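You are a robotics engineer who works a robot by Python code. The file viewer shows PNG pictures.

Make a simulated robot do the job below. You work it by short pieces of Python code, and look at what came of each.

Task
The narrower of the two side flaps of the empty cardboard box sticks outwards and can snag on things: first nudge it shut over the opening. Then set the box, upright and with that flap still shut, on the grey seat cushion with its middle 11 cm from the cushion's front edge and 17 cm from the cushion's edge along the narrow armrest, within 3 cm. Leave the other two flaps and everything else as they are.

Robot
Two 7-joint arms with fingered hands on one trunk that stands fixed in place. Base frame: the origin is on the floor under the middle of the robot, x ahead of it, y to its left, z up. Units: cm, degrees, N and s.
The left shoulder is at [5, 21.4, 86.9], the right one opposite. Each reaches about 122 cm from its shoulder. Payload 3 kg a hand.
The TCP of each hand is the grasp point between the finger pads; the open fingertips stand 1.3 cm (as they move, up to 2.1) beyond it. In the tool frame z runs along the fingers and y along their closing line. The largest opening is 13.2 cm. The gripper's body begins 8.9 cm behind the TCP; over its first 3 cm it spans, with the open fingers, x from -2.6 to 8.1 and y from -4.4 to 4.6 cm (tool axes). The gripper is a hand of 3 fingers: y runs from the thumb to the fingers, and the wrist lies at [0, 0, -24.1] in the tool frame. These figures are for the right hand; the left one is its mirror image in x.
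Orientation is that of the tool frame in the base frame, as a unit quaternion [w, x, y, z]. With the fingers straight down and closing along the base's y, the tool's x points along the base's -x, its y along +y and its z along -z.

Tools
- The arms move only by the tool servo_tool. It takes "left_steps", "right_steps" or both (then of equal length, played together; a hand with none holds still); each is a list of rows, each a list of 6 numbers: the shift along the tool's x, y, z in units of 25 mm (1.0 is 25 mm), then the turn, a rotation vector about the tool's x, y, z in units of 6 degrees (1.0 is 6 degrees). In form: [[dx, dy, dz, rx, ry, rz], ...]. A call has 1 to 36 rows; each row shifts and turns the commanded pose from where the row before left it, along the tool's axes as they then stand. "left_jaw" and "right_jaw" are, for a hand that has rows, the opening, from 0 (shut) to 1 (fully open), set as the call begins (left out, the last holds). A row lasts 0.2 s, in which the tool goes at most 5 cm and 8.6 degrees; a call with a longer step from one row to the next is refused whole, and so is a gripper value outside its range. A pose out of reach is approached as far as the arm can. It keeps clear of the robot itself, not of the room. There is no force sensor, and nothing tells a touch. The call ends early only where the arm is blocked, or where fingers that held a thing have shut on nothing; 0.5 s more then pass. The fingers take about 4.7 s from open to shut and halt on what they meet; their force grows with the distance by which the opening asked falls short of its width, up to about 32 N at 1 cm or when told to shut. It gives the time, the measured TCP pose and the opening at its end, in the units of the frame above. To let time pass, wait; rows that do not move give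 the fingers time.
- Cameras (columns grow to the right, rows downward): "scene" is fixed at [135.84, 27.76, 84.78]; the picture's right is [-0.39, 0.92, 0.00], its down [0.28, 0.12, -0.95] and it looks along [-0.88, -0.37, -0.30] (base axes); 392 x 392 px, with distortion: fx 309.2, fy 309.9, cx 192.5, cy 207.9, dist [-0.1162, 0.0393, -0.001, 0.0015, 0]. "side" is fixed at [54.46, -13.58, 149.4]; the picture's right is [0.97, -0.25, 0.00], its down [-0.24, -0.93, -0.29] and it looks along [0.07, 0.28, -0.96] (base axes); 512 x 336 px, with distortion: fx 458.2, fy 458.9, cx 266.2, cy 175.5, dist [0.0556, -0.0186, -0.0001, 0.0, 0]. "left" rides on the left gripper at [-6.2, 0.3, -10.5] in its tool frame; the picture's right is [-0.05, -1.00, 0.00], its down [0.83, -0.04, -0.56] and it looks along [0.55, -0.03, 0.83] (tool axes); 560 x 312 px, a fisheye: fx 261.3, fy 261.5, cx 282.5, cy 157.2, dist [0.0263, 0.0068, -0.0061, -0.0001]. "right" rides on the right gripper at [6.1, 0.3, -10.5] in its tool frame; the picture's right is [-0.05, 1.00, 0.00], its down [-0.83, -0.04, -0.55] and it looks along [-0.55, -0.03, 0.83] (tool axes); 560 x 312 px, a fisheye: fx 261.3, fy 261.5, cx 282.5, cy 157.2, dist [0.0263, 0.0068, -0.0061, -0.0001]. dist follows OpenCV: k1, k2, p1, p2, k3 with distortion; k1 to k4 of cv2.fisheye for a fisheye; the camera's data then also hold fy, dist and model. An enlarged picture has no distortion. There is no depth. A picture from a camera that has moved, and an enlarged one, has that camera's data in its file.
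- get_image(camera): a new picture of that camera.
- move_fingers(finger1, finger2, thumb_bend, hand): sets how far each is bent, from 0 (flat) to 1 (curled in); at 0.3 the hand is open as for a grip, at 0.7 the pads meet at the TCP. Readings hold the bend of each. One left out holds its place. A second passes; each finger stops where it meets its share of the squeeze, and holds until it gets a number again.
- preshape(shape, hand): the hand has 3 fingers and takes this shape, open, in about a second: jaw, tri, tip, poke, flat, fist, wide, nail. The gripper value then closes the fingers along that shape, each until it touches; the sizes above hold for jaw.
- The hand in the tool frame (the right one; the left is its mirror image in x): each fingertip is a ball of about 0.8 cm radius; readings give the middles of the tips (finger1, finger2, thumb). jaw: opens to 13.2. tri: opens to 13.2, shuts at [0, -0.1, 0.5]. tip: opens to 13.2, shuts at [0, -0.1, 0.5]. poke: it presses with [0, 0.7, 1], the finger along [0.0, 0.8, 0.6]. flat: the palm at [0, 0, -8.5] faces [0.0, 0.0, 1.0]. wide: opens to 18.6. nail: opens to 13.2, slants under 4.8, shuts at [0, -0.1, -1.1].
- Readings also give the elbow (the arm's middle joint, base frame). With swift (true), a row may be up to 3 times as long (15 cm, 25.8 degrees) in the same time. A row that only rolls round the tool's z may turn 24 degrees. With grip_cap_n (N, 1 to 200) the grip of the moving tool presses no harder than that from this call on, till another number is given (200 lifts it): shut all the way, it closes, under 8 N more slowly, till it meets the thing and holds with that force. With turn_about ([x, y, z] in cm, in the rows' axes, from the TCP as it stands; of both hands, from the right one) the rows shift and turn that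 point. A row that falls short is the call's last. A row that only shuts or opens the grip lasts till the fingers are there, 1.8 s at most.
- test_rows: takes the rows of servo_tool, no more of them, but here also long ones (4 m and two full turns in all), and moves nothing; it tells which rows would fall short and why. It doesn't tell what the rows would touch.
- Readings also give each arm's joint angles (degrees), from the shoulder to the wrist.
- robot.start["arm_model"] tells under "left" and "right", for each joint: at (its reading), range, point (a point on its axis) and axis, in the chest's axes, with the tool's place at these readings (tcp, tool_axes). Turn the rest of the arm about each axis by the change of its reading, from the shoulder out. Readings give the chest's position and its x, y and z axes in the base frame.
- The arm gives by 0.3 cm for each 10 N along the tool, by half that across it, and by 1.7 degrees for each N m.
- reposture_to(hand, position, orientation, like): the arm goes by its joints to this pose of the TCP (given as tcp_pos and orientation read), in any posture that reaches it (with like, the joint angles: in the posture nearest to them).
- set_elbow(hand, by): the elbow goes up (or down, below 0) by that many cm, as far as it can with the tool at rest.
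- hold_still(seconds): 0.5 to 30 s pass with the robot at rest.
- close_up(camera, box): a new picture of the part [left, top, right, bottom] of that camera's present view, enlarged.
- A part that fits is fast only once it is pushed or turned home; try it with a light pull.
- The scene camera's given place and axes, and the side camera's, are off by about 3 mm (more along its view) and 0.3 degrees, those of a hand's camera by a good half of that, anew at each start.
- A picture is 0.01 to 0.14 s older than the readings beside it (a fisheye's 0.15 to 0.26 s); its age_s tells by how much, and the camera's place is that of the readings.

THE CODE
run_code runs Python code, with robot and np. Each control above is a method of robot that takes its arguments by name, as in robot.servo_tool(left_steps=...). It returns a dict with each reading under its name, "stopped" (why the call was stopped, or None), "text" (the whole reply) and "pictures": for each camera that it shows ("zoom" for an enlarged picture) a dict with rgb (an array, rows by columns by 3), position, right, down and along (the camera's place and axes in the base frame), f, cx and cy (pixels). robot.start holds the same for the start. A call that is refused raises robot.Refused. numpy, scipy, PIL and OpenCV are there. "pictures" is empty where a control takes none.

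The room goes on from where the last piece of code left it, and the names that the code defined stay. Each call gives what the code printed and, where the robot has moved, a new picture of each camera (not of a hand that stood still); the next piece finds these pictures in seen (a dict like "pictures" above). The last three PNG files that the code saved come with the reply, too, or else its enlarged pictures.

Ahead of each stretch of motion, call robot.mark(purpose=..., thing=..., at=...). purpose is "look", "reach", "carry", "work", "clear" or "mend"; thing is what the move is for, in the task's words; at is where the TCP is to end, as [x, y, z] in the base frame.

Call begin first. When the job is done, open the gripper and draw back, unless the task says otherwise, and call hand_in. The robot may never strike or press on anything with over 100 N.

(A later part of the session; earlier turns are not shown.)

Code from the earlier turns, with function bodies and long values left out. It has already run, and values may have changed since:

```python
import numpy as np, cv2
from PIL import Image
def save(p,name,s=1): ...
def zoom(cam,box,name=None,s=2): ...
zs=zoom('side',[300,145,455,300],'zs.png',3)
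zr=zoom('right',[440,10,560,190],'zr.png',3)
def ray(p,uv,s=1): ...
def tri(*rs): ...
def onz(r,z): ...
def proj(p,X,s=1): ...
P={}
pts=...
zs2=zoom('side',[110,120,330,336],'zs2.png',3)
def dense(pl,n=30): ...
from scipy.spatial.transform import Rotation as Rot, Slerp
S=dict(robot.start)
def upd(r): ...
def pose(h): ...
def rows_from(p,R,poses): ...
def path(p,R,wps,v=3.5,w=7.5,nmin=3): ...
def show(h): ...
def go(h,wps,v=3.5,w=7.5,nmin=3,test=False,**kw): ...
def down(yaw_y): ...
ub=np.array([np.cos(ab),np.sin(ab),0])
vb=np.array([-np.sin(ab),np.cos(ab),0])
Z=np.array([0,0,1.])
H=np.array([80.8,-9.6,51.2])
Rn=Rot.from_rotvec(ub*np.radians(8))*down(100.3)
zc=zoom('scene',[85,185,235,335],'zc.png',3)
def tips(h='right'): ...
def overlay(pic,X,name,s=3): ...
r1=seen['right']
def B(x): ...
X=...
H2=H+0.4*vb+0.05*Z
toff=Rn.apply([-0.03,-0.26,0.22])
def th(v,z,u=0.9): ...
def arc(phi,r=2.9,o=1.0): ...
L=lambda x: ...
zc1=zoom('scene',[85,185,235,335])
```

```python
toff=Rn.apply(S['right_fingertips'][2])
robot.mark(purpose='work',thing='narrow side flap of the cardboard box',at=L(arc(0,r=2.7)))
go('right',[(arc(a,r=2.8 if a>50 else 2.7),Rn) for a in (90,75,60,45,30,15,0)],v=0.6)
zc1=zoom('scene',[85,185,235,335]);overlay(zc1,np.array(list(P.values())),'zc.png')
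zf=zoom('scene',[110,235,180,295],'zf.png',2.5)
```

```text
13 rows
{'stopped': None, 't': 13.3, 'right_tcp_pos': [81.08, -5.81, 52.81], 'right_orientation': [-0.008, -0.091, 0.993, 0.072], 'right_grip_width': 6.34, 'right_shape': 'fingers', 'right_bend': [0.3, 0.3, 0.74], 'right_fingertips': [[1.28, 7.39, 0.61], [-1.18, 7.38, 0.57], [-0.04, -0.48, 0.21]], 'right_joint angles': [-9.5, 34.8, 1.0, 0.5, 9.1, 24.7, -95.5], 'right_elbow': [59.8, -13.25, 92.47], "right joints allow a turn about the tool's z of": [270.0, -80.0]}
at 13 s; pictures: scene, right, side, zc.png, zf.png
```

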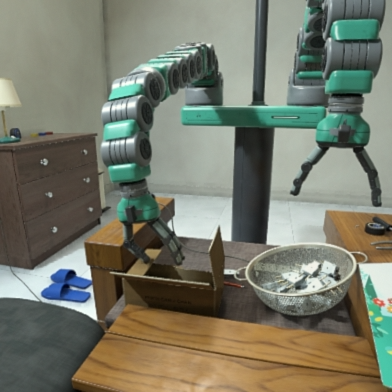

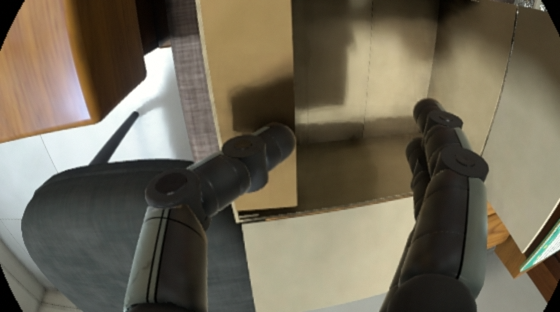

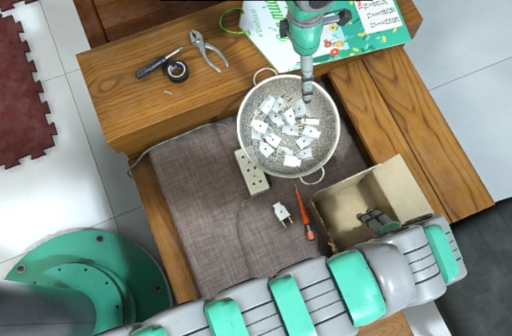

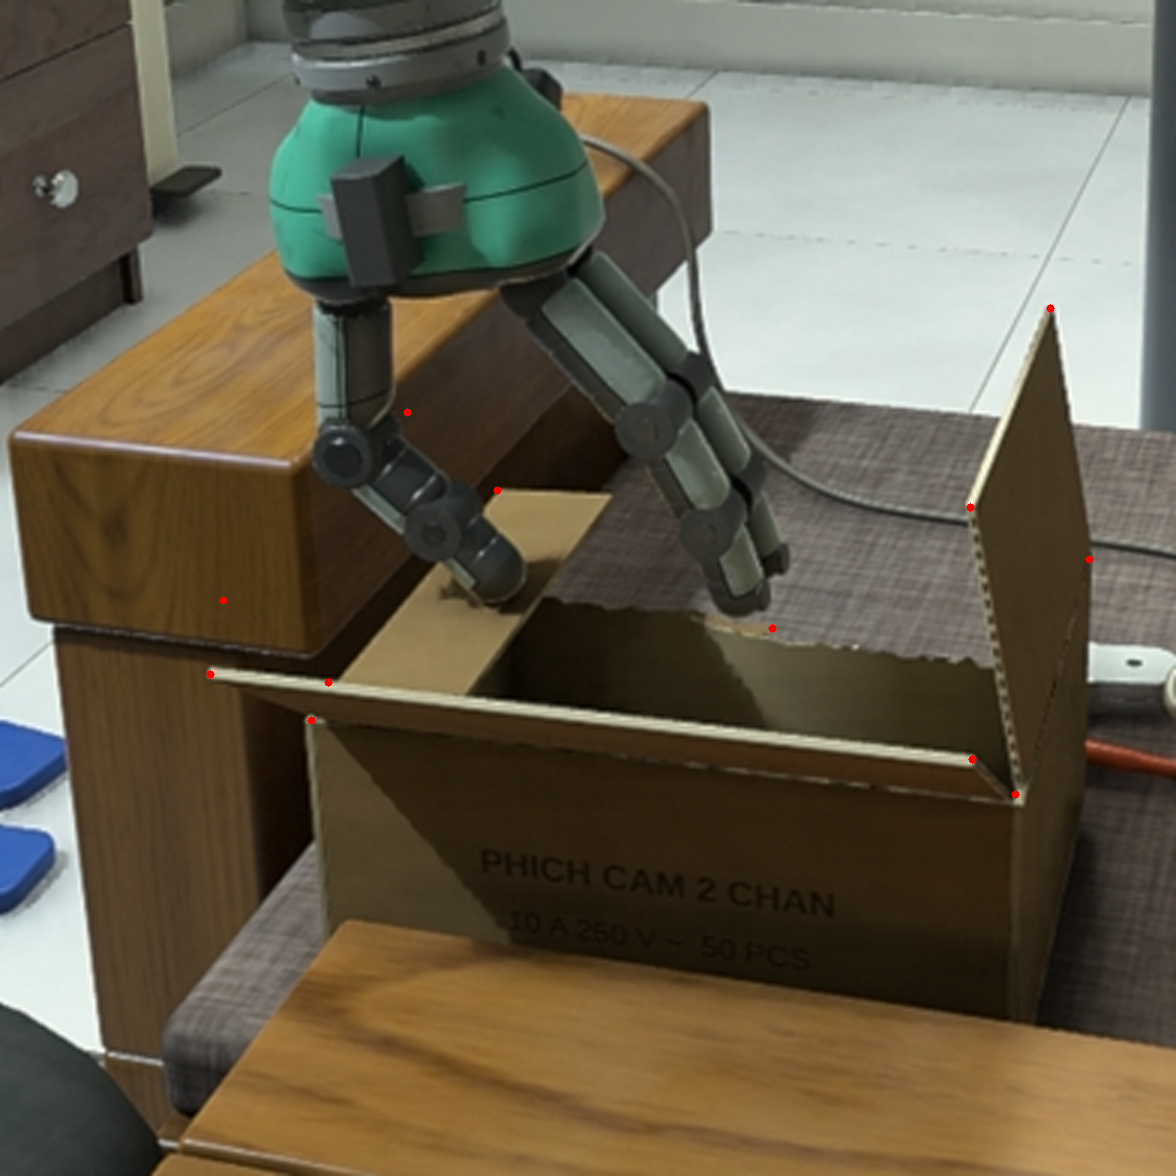

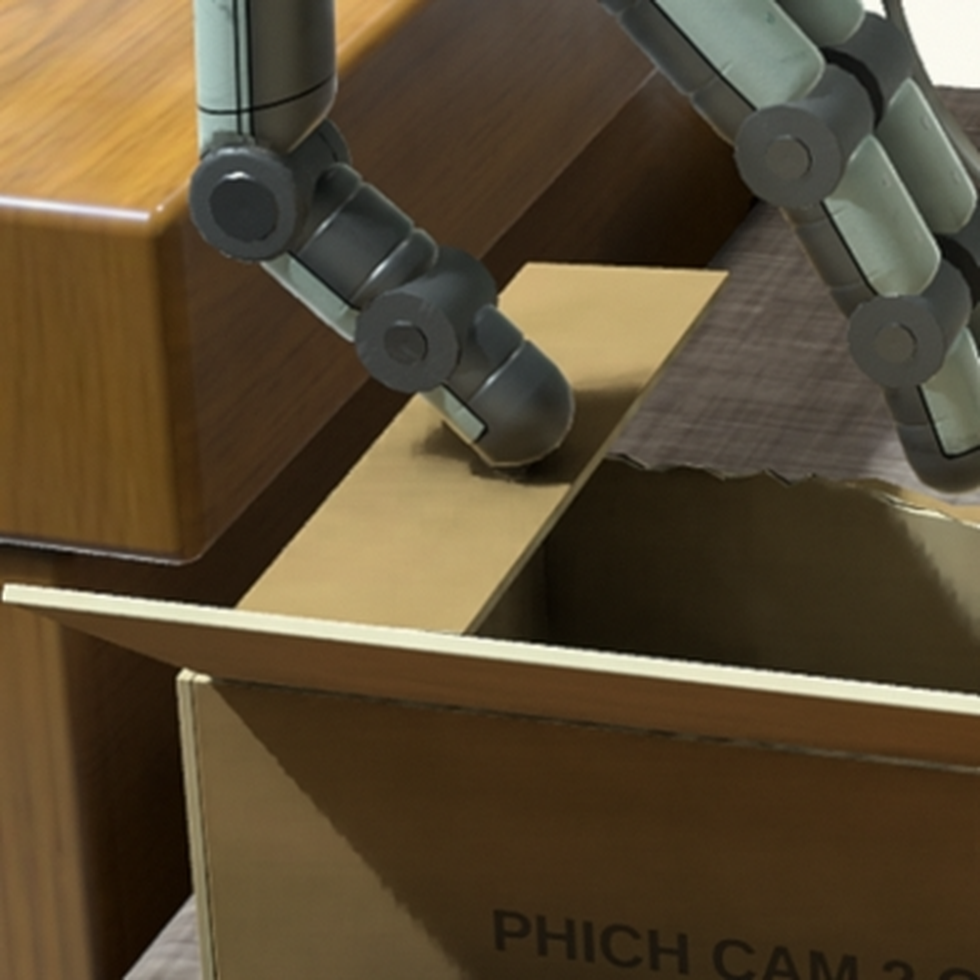

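```python
def onplane(r,n,p0):
    o,d=r;return o+d*((p0-o)@n)/(d@n)
a=B(onplane(ray(zf,(527,263),2.5),ub,P['nf_h_near']));b=B(onplane(ray(zf,(727,270),2.5),ub,P['nf_h_near']))
print(a,b,np.degrees(np.arctan2(b[2]-a[2],b[1]-a[1])))
print(B(tips()))
for uv in [(410,412),(480,428),(570,436),(640,455),(700,470),(760,476),(850,490),(950,500)]:
    print('wall top',B(onplane(ray(dict(zc,**{'f':902.0,'cx':264.7,'cy':-20.9}),uv,3),ub,H-6.5*ub)))
for uv in [(356,368),(430,525),(510,685),(570,795),(603,860)]: print(B(onz(ray(zs,uv,3),47)))
for uv in [(345,612),(335,555),(295,430)]: print('screwdriver',B(onz(ray(zs,uv,3),43)))
print('backrest corner',B(onz(ray(dict(zc,**{'f':902.0,'cx':264.7,'cy':-20.9}),(215,796),3),45)), tri(ray(zs,(1245,497),3),ray(dict(zc,**{'f':902.0,'cx':264.7,'cy':-20.9}),(25,1058),3)))
```

```text
[-6.46  0.13  0.16] [-6.46  4.01  0.42] 3.735493687520127
[[-0.35 11.08  2.08]
 [ 2.11 11.07  2.11]
 [ 0.99  3.23  1.33]]
wall top [-6.5   0.39 -3.45]
wall top [-6.5   2.54 -3.73]
wall top [-6.5   5.28 -3.68]
wall top [-6.5   7.37 -4.04]
wall top [-6.5   9.15 -4.32]
wall top [-6.5  10.93 -4.3 ]
wall top [-6.5  13.55 -4.43]
wall top [-6.5  16.43 -4.4 ]
[-6.4  19.01 -4.2 ]
[-6.57 12.88 -4.2 ]
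[-6.6   6.76 -4.2 ]
[-6.46  2.59 -4.2 ]
[-6.46  0.21 -4.2 ]
screwdriver [-10.    11.81  -8.2 ]
screwdriver [-9.41 13.82 -8.2 ]
screwdriver [-8.69 18.57 -8.2 ]
backrest corner [ 8.54  0.79 -6.2 ] (array([100.04,  -4.25,  46.76]), [0.03, 0.03])
at 13 s; pictures: none, as the robot has not moved
```

```python
p,R=pose('right')
robot.mark(purpose='work',thing='narrow side flap of the cardboard box',at=L(p-0.22*Z))
upd(robot.servo_tool(right_steps=rows_from(p,R,[(p-0.22*Z,R)])))
zf=zoom('scene',[110,235,180,295],'zf.png',2.5)
q=p+2.8*Z+0.8*vb
robot.mark(purpose='clear',thing='narrow side flap of the cardboard box',at=L(q))
go('right',[(q,R)],v=2)
Rg=Rot.from_rotvec(ub*np.radians(5))*down(10.3)
G=H-7.05*ub+9.2*vb+(45.0-51.2)*Z
robot.mark(purpose='reach',thing='cardboard box',at=L(G+6.5*Z))
upd(robot.preshape(shape='jaw',hand='right'));show('right')
go('right',[(H-4.5*ub+7.8*vb+4.2*Z,Rot.from_rotvec(ub*np.radians(6))*down(40)),(G+6.5*Z,Rg)],v=3,w=7.8,right_jaw=0.35)
zc1=zoom('scene',[85,185,235,335]);overlay(zc1,np.array(list(P.values())),'zc.png')
r2=robot.get_image(camera='right')['pictures']['right']
overlay(r2,np.array([H-7.05*ub+v*vb-4.1*Z for v in range(1,20,2)]+list(tips())),'r.png')
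```

```text
5 rows
{'stopped': None, 't': 15.3, 'right_tcp_pos': [80.76, -4.98, 55.4], 'right_orientation': [-0.008, -0.091, 0.993, 0.072], 'right_grip_width': 6.4, 'right_shape': 'fingers', 'right_bend': [0.3, 0.3, 0.73], 'right_fingertips': [[1.28, 7.39, 0.61], [-1.18, 7.38, 0.57], [-0.01, -0.42, 0.24]], 'right_joint angles': [-9.6, 33.0, 0.6, 2.5, 8.9, 23.9, -94.9], 'right_elbow': [59.95, -13.05, 95.96], "right joints allow a turn about the tool's z of": [270.0, -80.0]}
{'stopped': None, 't': 16.2, 'right_tcp_pos': [80.78, -5.0, 55.41], 'right_orientation': [-0.008, -0.091, 0.993, 0.072], 'right_grip_width': 13.22, 'right_shape': 'jaw', 'right_bend': [0.3, 0.3, 0.31], 'right_fingertips': [[1.28, 7.39, 0.61], [-1.18, 7.38, 0.57], [0.03, -7.31, 0.47]], 'right_joint angles': [-9.6, 33.0, 0.6, 2.4, 8.9, 23.9, -94.9], 'right_elbow': [60.09, -12.94, 95.62], "right joints allow a turn about the tool's z of": [270.0, -80.0]}
15 rows
{'stopped': None, 't': 19.6, 'right_tcp_pos': [72.31, -1.71, 51.43], 'right_orientation': [-0.029, 0.643, 0.765, 0.026], 'right_grip_width': 4.57, 'right_shape': 'jaw', 'right_bend': [0.56, 0.56, 0.56], 'right_fingertips': [[1.19, 3.13, 0.48], [-1.23, 3.11, 0.53], [-0.01, -3.21, 0.43]], 'right_joint angles': [-34.9, 30.0, 14.8, 9.9, 5.8, 16.9, -8.4], 'right_elbow': [55.55, -5.81, 98.44], "right joints allow a turn about the tool's z of": [180.0, -190.0]}
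at 20 s; pictures: scene, right, side, zf.png, zc.png, r.png
```

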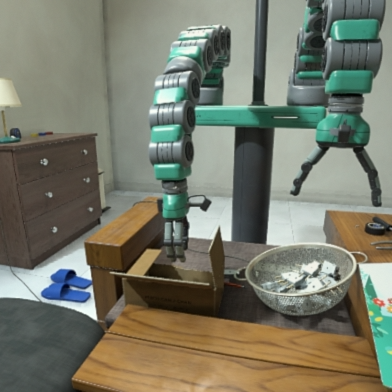

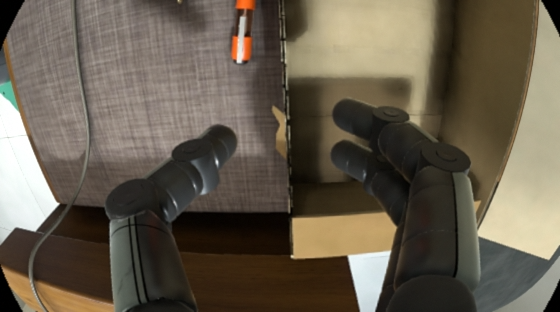

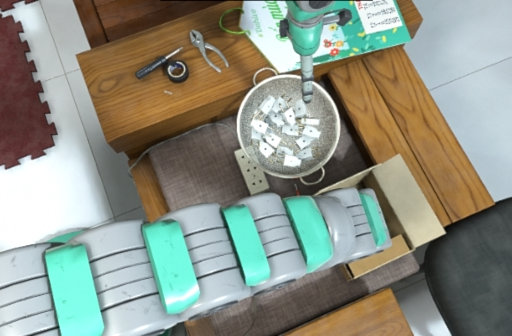

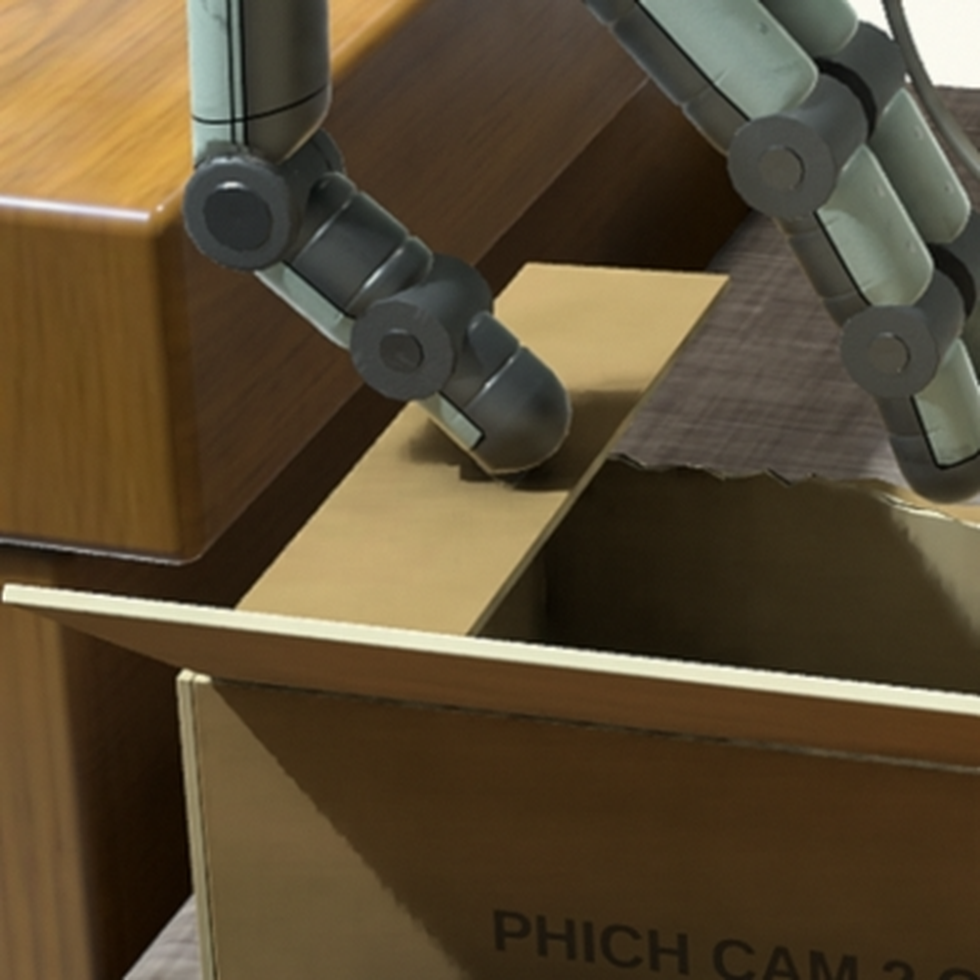

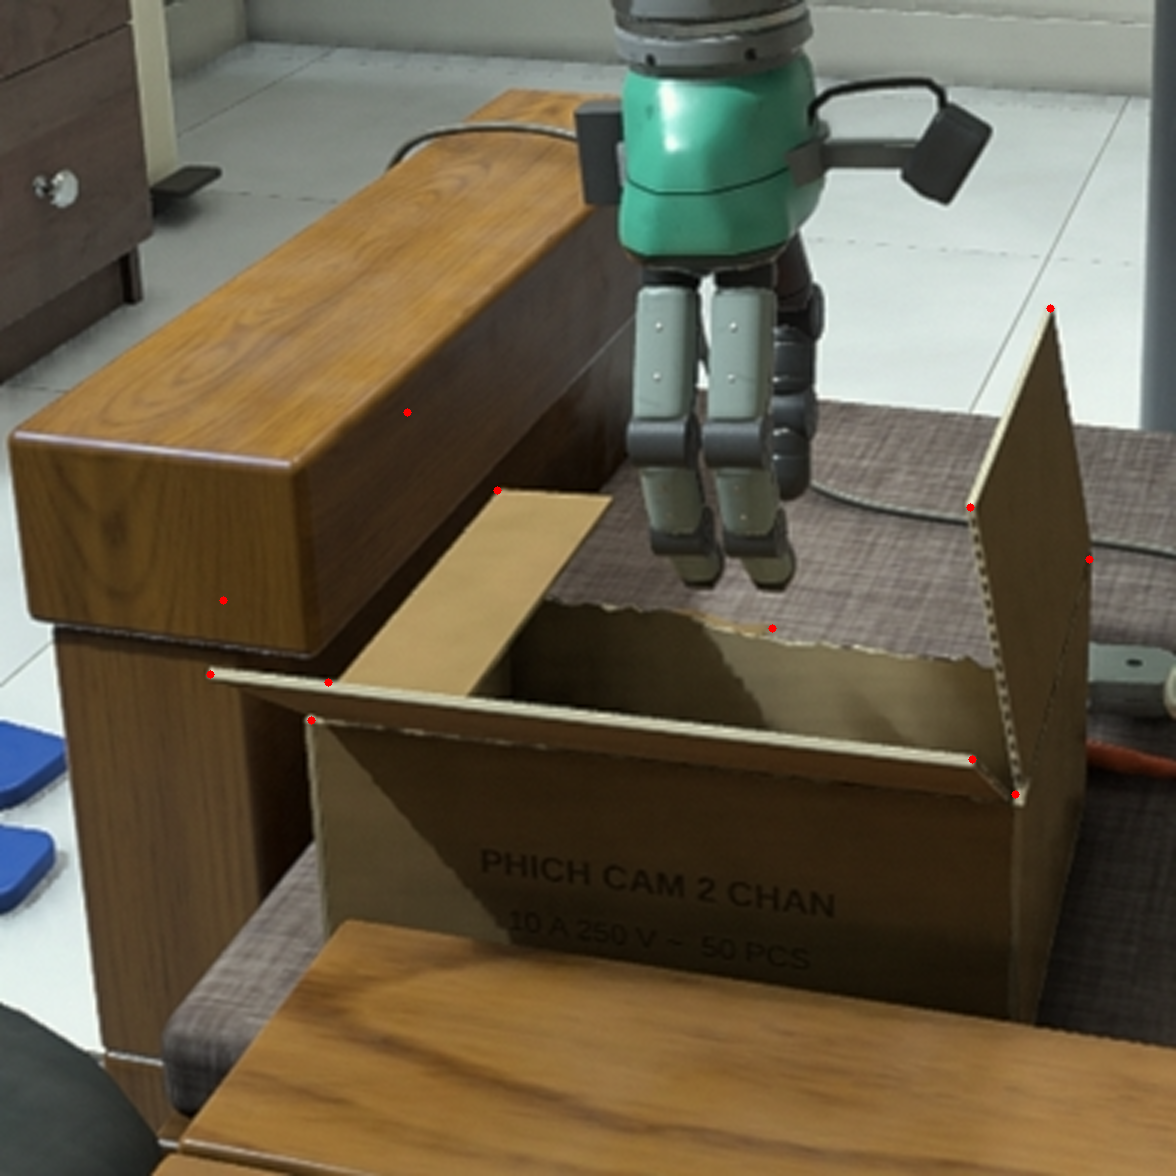

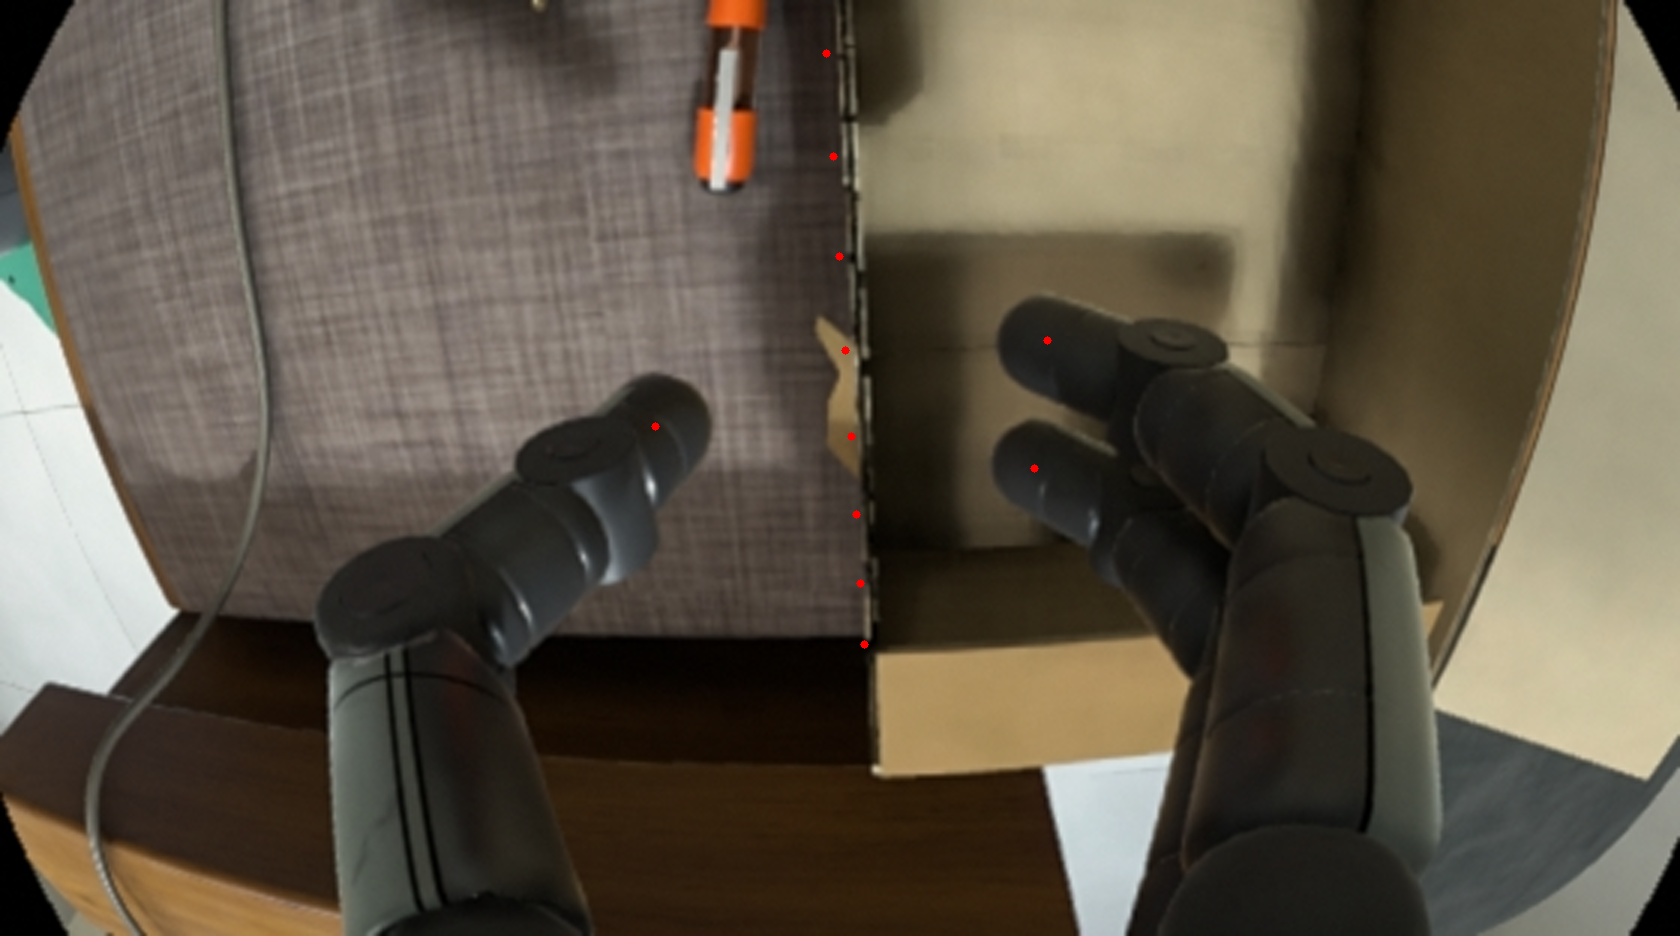

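```python
for uv in [(180,610),(520,632),(860,637),(20,130),(90,400)]: print(onz(ray(r2,uv,3),41.6))
print([B(onz(ray(r2,uv,3),47)) for uv in [(846,50),(858,260),(870,520)]])
G=H-6.75*ub+9.5*vb+(45.0-51.2)*Z
robot.mark(purpose='reach',thing='cardboard box',at=L(G))
go('right',[(G,Rg)],v=1.5,right_jaw=0.12)
upd(robot.servo_tool(right_steps=[[0]*6],right_jaw=0,grip_cap_n=22));show('right')
zc1=zoom('scene',[85,185,235,335]);overlay(zc1,np.array(list(P.values())),'zc.png')
```

```text
[ 43.43 -18.86  41.6 ]
[ 61.76 -16.15  41.6 ]
[ 74.25 -14.43  41.6 ]
[40.51  2.86 41.6 ]
[42.06 -8.33 41.6 ]
[array([-6.68, 15.03, -4.2 ]), array([-6.68, 10.88, -4.2 ]), array([-6.73,  4.75, -4.2 ])]
8 rows
{'stopped': None, 't': 21.6, 'right_tcp_pos': [72.54, -1.54, 45.19], 'right_orientation': [-0.034, 0.639, 0.768, 0.028], 'right_grip_width': 1.61, 'right_shape': 'jaw', 'right_bend': [0.65, 0.65, 0.65], 'right_fingertips': [[1.21, 1.6, 0.52], [-1.23, 1.62, 0.54], [-0.02, -1.77, 0.47]], 'right_joint angles': [-32.5, 33.4, 12.5, 7.4, 11.8, 17.3, -9.9], 'right_elbow': [55.65, -5.87, 91.45], "right joints allow a turn about the tool's z of": [180.0, -190.0]}
{'stopped': None, 't': 22.7, 'right_tcp_pos': [72.52, -1.52, 45.17], 'right_orientation': [-0.033, 0.638, 0.769, 0.027], 'right_grip_width': 0.0, 'right_shape': 'jaw', 'right_bend': [0.7, 0.7, 0.71], 'right_fingertips': [[1.25, 0.74, 0.54], [-1.25, 0.76, 0.48], [0.0, -0.79, 0.38]], 'right_joint angles': [-32.6, 33.4, 12.5, 7.5, 11.7, 17.2, -9.9], 'right_elbow': [55.65, -5.87, 91.45], "right joints allow a turn about the tool's z of": [180.0, -190.0]}
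at 23 s; pictures: scene, right, side, zc.png
```

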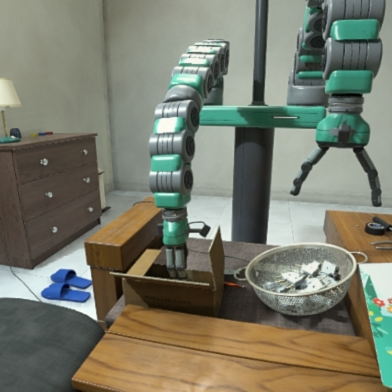

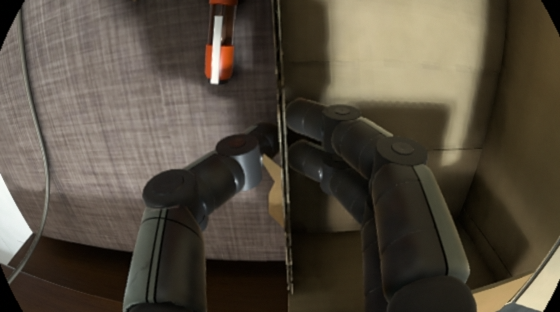

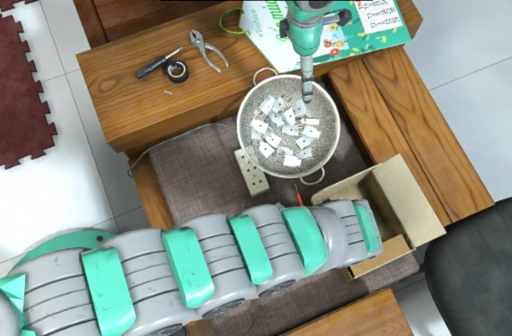

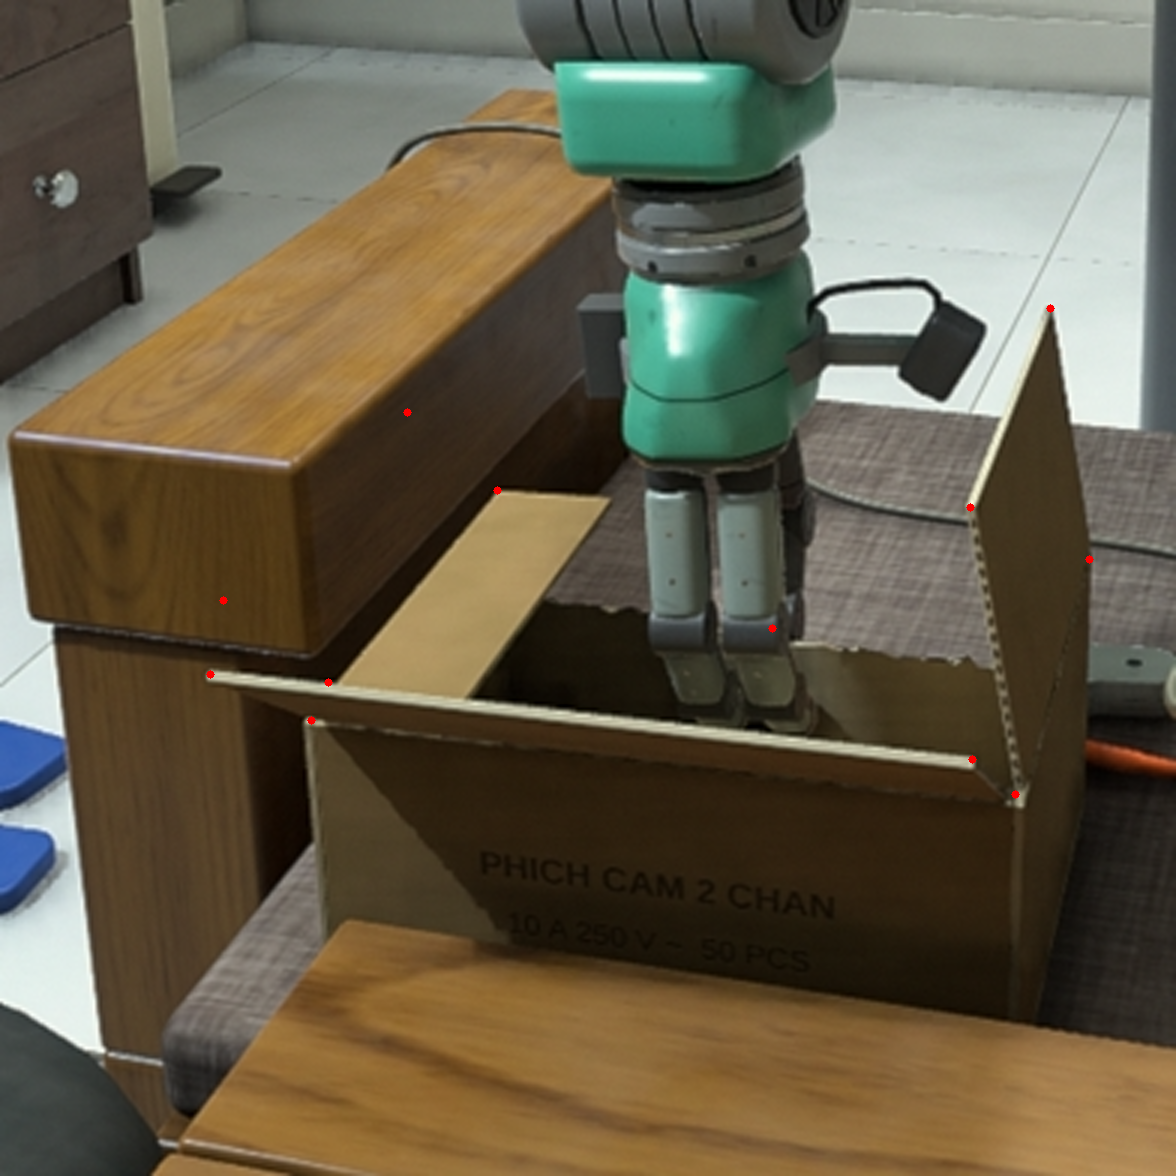

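```python
Gp,GR=pose('right');rgrip=seen['right']
q=Gp+6.5*Z-1.0*ub
robot.mark(purpose='carry',thing='cardboard box',at=L(q))
go('right',[(Gp+3*Z-0.2*ub,GR),(q,GR)],v=1.3)
p,R=pose('right')
zc1=zoom('scene',[85,185,235,335]);overlay(zc1,np.array(list(P.values()))+p-Gp,'zc.png')
```

```text
9 rows
{'stopped': None, 't': 24.9, 'right_tcp_pos': [71.68, -1.68, 51.63], 'right_orientation': [-0.033, 0.638, 0.769, 0.027], 'right_grip_width': 0.01, 'right_shape': 'jaw', 'right_bend': [0.7, 0.7, 0.71], 'right_fingertips': [[1.18, 0.84, 0.54], [-1.25, 0.76, 0.48], [-0.01, -0.62, 0.34]], 'right_joint angles': [-35.3, 29.6, 15.2, 10.5, 5.7, 16.5, -9.5], 'right_elbow': [55.18, -6.08, 98.41], "right joints allow a turn about the tool's z of": [190.0, -190.0]}
at 25 s; pictures: scene, right, side, zc.png
```

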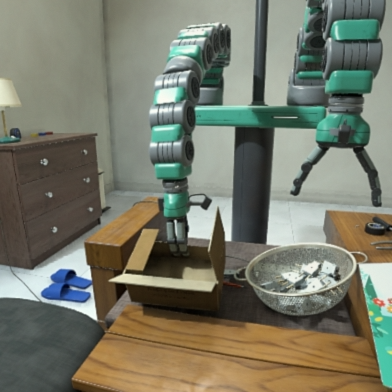

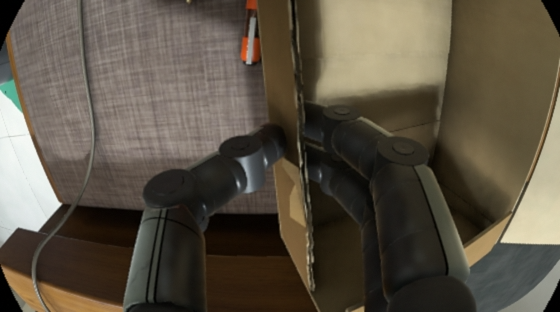

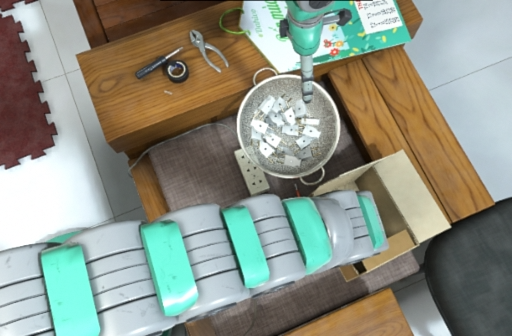

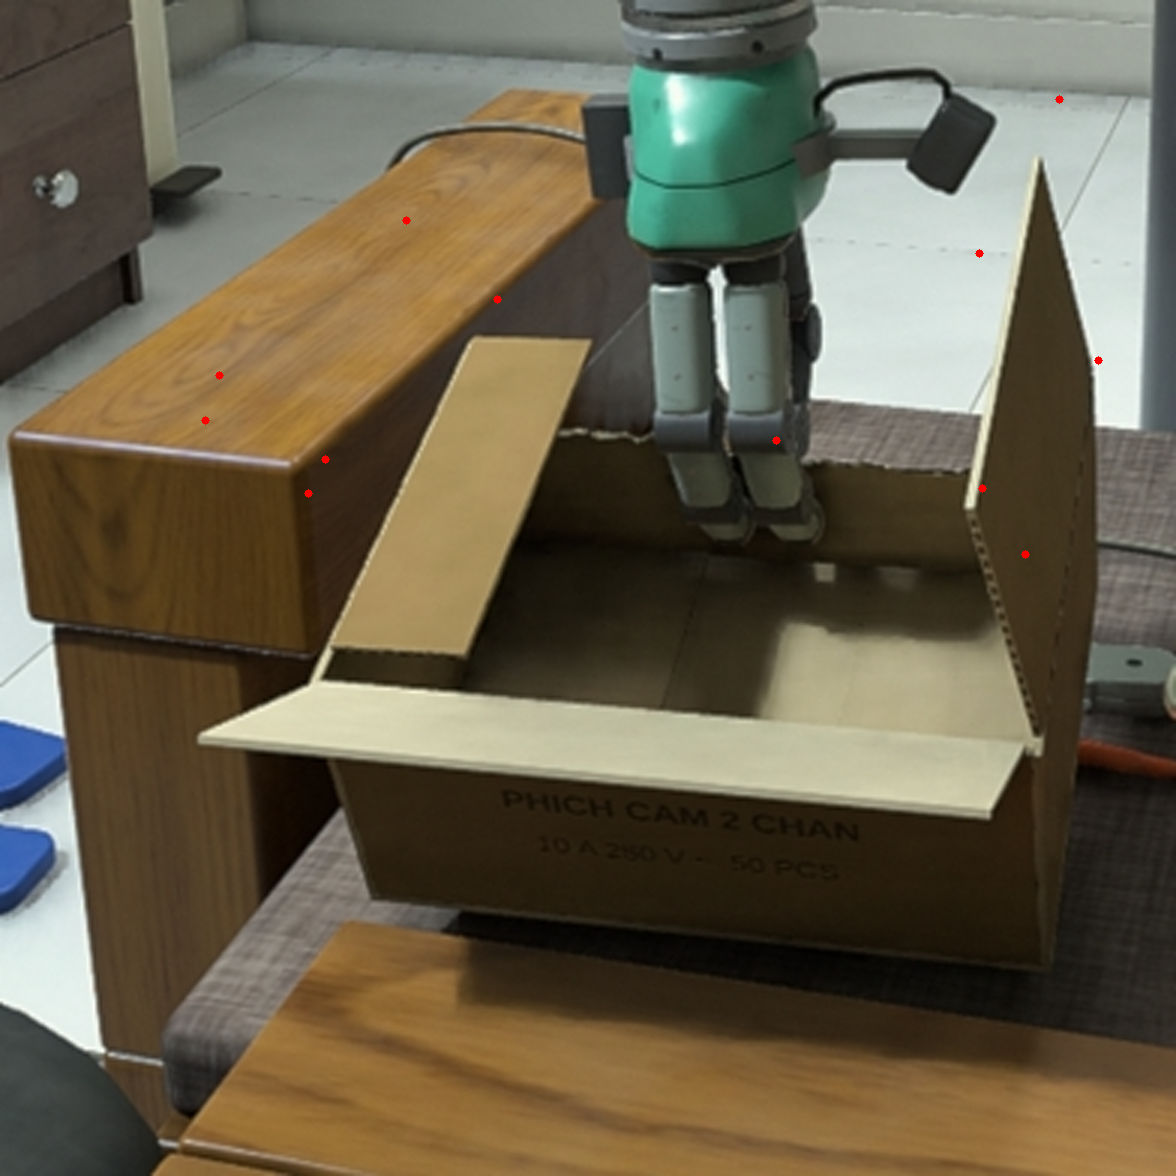

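```python
from scipy.optimize import least_squares
def W(u,v,z): return H+u*ub+v*vb+z*Z
M=dict(P);M['nf_shut_near']=W(-6.46,4.01,0.33);M['nf_shut_far']=W(6.7,4.0,0.33)
M['bot_far_r']=W(8.0,0,-9.2);M['bot_far_l']=W(8.0,19.75,-9.2);M['bot_near_r']=W(-6.6,0,-9.2);M['bot_near_l']=W(-6.6,19.75,-9.2);M['mid']=W(0.7,9.88,-9.2)
def fit(obs):
    c=M['mid']
    def f(x): return np.concatenate([proj(pic,Rot.from_rotvec(x[3:]).apply(M[k]-c)+c+x[:3],s)[0]-uv for pic,s,k,uv in obs])
    r=least_squares(f,np.zeros(6));x=r.x
    T=lambda k:Rot.from_rotvec(x[3:]).apply(M[k]-c)+c+x[:3]
    print('res',np.round(r.fun,1),'rot uvz',np.degrees([x[3:]@ub,x[3:]@vb,x[5]]));return T
T=fit([(zc1,3,'nf_h_near',(473,337)),(zc1,3,'tf_near',(1039,157)),(zc1,3,'tf_far',(970,510)),(zc1,3,'lf_r',(199,738)),(zc1,3,'lf_l',(991,811)),(zc1,3,'rim_far_l',(1036,741)),(zc1,3,'nf_h_far',(332,645)),(seen['side'],1,'lf_r',(450,226)),(seen['side'],1,'lf_l',(403,150))])
for k in('bot_far_r','bot_far_l','bot_near_r','bot_near_l','nf_shut_near','nf_shut_far'):print(k,T(k),proj(zc1,T(k),3))
```

```text
res [ 1.9  0.3  0.7 -0.8 -0.4 -0.7  3.7  2.1 -0.5 -1.4 -0.5  2.1 -4.9 -1.6
  0.8  1.1 -0.2 -1.5] rot uvz [ 0.71 18.98  1.56]
bot_far_r [86.35 -7.96 43.87] [[380.44 898.4 ]]
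bot_far_l [82.34 11.38 44.2 ] [[1050.99  969.37]]
bot_near_r [ 72.84 -10.84  48.61] [[522.56 544.58]]
bot_near_l [68.83  8.5  48.94] [[1099.45  587.72]]
nf_shut_near [75.22 -6.4  57.65] [[594.67 340.56]]
nf_shut_far [87.4  -3.82 53.37] [[467.3  652.79]]
at 25 s; pictures: none, as the robot has not moved
```

```python
Rc=Rot.from_rotvec(-vb*np.radians(15))*GR
Rt=Rot.from_rotvec(Z*np.radians(-3))*Rc
print(Rc.as_matrix()[:,2])
Tp=np.array([44.6,-2.15,45.15])
p,R=pose('right')
wps=[(p+2.2*Z-3*ub,Rc),(np.array([50,-2.0,53.8]),Rt),(Tp+5.5*Z,Rt)]
t=robot.test_rows(right_steps=rows_from(p,R,wps+[(Tp,Rt),(Tp+20*Z-3*ub,Rt)]))['text'];print(t)
if t.startswith('every row'):
    robot.mark(purpose='carry',thing='cardboard box',at=L(Tp+5.5*Z))
    go('right',wps,v=2.0,w=3.5,right_jaw=0,grip_cap_n=32)
    zc1=zoom('scene',[130,150,280,300],'zc.png',3)
    zs1=zoom('side',[180,160,400,336],'zs.png',3)
```

```text
[ 0.24  0.13 -0.96]
right hand would fall short: row 5 (row 5: joint 4 at its end (1 is at the shoulder); short by 6.2 cm and 0.0 degrees; no clear posture reaches the last pose from here; it does with the tool turned by [-2.0, 15.0, 1.0] degrees about the base axes)
right fingertips at the last pose, as now bent (base frame): [[42.1, -1.3, 64.9], [42.4, -3.7, 64.7], [40.9, -2.7, 64.6]]
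at 25 s; pictures: scene, side
```

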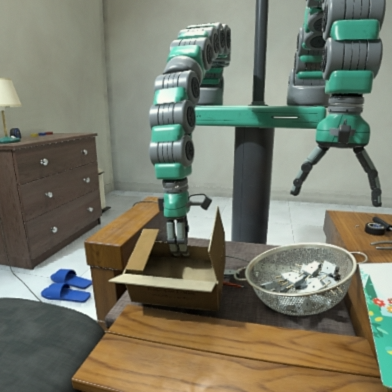

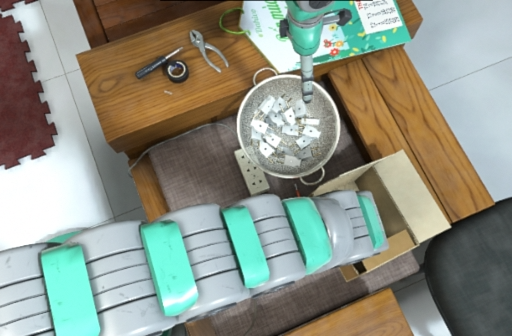

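```python
Rup=Rot.from_rotvec(Z*np.radians(-3))*GR
t=robot.test_rows(right_steps=rows_from(p,R,wps+[(Tp,Rt),(Tp+8*Z,Rt),(Tp+20*Z,Rup)]))['text'];print(t)
if t.startswith('every row'):
    robot.mark(purpose='carry',thing='cardboard box',at=L(Tp+5.5*Z))
    go('right',wps,v=2.0,w=3.5,right_jaw=0,grip_cap_n=32)
    zc1=zoom('scene',[130,150,280,300],'zc.png',3)
    zs1=zoom('side',[180,160,400,336],'zs.png',3)
```

```text
every row is in reach
right fingertips at the last pose, as now bent (base frame): [[45.0, -0.8, 64.7], [45.2, -3.2, 64.5], [43.8, -2.2, 64.8]]
20 rows
{'stopped': None, 't': 29.3, 'right_tcp_pos': [44.43, -2.05, 50.59], 'right_orientation': [0.052, 0.648, 0.749, 0.128], 'right_grip_width': 0.02, 'right_shape': 'jaw', 'right_bend': [0.7, 0.7, 0.71], 'right_fingertips': [[1.25, 0.69, 0.48], [-1.25, 0.76, 0.48], [-0.02, -0.66, 0.22]], 'right_joint angles': [-26.1, 22.7, 1.0, 33.7, 0.0, -12.9, 16.0], 'right_elbow': [44.47, -2.85, 101.93], "right joints allow a turn about the tool's z of": [220.0, -260.0]}
at 29 s; pictures: scene, right, side, zc.png, zs.png
```

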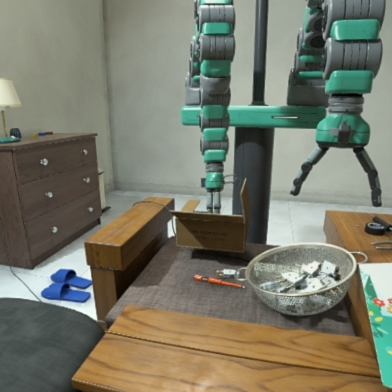

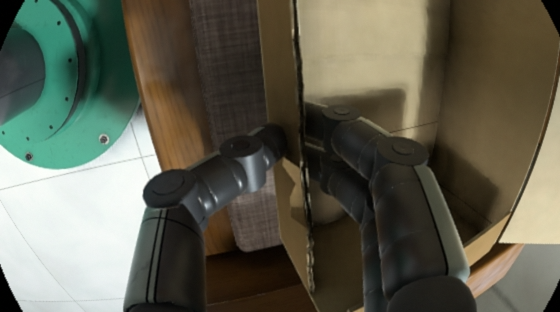

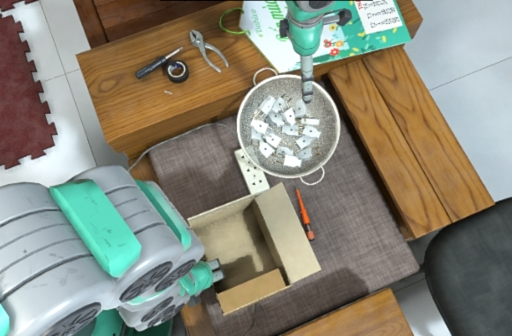

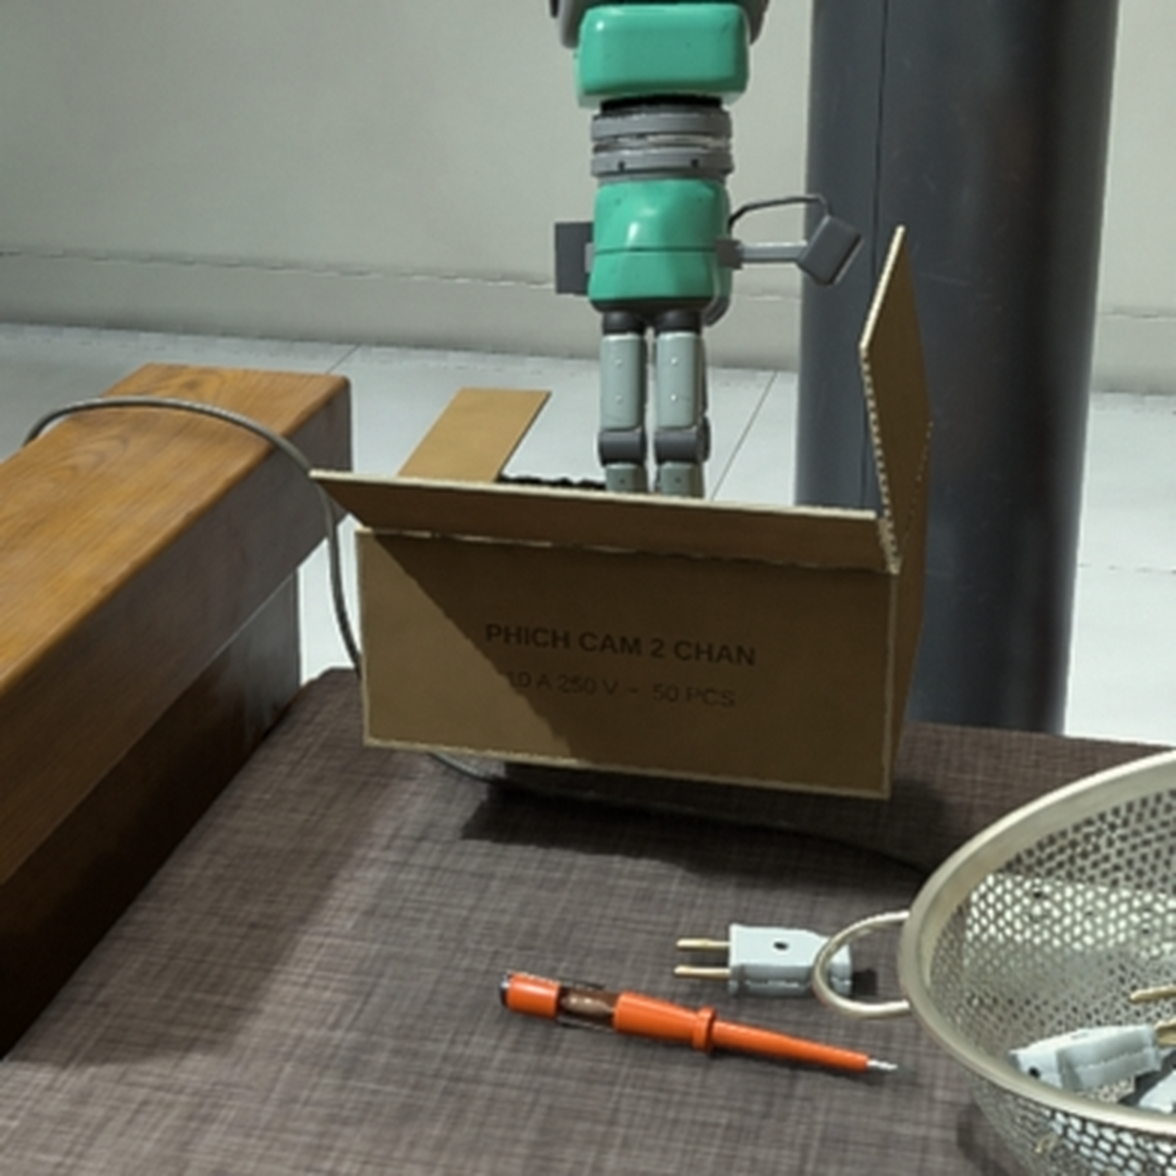

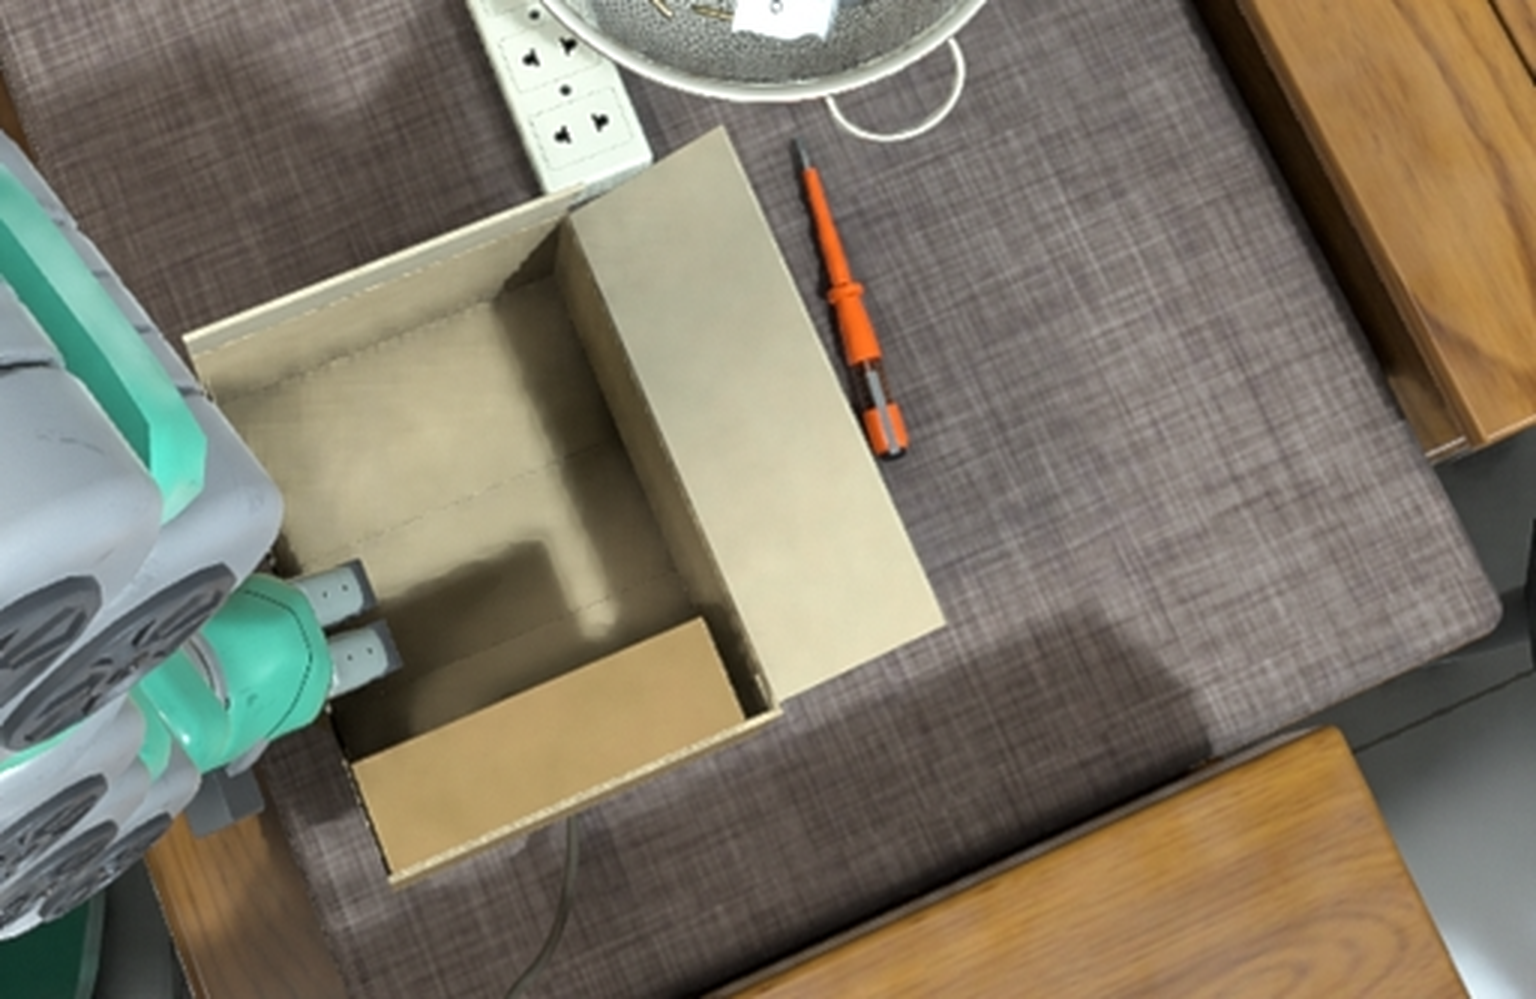

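```python
ac=np.radians(8.6);uc=np.array([np.cos(ac),np.sin(ac),0]);vc=np.array([-np.sin(ac),np.cos(ac),0])
C=lambda x:np.array([x@uc,x@vc,x[2]])
T=fit([(zc1,3,'nf_h_near',(461,388)),(zc1,3,'tf_near',(901,226)),(zc1,3,'tf_far',(863,347)),(zc1,3,'lf_r',(311,472)),(zc1,3,'lf_l',(875,515)),(zc1,3,'rim_far_r',(358,532)),
(zs1,3,'lf_r',(945,624)),(zs1,3,'lf_l',(722,125)),(zs1,3,'tf_near',(184,337)),(zs1,3,'tf_far',(582,185)),(zs1,3,'rim_far_r',(781,711))])
for k in('mid','bot_far_r','bot_far_l','bot_near_r','bot_near_l'):print(k,T(k),C(T(k)),proj(zc1,T(k),3))
print('side edge',[C(onz(ray(zs1,uv,3),41)) for uv in[(1480,637),(1350,695),(1220,752),(1000,850),(750,975)]])
print('front edge',[C(onz(ray(zs2,uv,3),41)) for uv in[(500,330),(580,545),(660,750),(745,985)]])
r3=seen['right']
print('hand cam',[C(onz(ray(r3,uv),41)) for uv in[(189,10),(200,100),(235,240),(260,251)]])
```

```text
res [-1.7 -0.6  1.4  1.5 -0.6  1.1 -0.4  2.7 -0.8 -1.8  0.6 -1.5  1.6  2.1
 -2.3 -1.2 -3.3 -0.1  2.7 -2.1  0.2 -0.1] rot uvz [ 0.42  4.69 -1.79]
mid [51.53 -0.43 47.23] [50.89 -8.13 47.23] [[657.6  682.51]]
bot_far_r [60.19 -9.12 46.57] [ 58.14 -18.02  46.57] [[369.56 745.23]]
bot_far_l [57.27 10.41 46.69] [58.18  1.73 46.69] [[887.59 798.15]]
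bot_near_r [ 45.8  -11.28  47.77] [ 43.59 -18.    47.77] [[466.46 586.49]]
bot_near_l [42.88  8.25 47.89] [43.63  1.75 47.89] [[921.23 625.03]]
side edge [array([ 87.36, -26.02,  41.  ]), array([ 81.42, -25.99,  41.  ]), array([ 75.57, -25.93,  41.  ]), array([ 65.81, -25.88,  41.  ]), array([ 54.76, -26.29,  41.  ])]
front edge [array([39.97, 15.26, 41.  ]), array([39.96,  2.91, 41.  ]), array([40.12, -8.28, 41.  ]), array([ 40.  , -20.24,  41.  ])]
hand cam [array([39.68, -1.36, 41.  ]), array([39.46, -8.27, 41.  ]), array([ 39.74, -23.48,  41.  ]), array([ 42.15, -26.06,  41.  ])]
at 29 s; pictures: none, as the robot has not moved
```

```python
p,R=pose('right');Tp=np.array([p[0],p[1],45.05])-0.1*vc
robot.mark(purpose='carry',thing='cardboard box',at=L(Tp))
go('right',[(Tp+1.2*Z,R)],v=1.0)
p2,_=pose('right')
zc3=zoom('scene',[130,150,280,300]);overlay(zc3,np.array([T(k) for k in('bot_far_r','bot_far_l','lf_r','lf_l','tf_near','tf_far','nf_h_near')])+p2-p,'zc.png')
```

```text
8 rows
{'stopped': None, 't': 31.2, 'right_tcp_pos': [44.41, -2.14, 46.07], 'right_orientation': [0.051, 0.648, 0.749, 0.128], 'right_grip_width': 0.01, 'right_shape': 'jaw', 'right_bend': [0.7, 0.71, 0.71], 'right_fingertips': [[1.25, 0.69, 0.48], [-1.25, 0.76, 0.48], [0.09, -0.59, 0.32]], 'right_joint angles': [-26.3, 25.1, 1.2, 32.3, -0.2, -13.4, 16.0], 'right_elbow': [44.88, -2.58, 97.36], "right joints allow a turn about the tool's z of": [210.0, -250.0]}
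at 31 s; pictures: scene, right, side, zc.png
```

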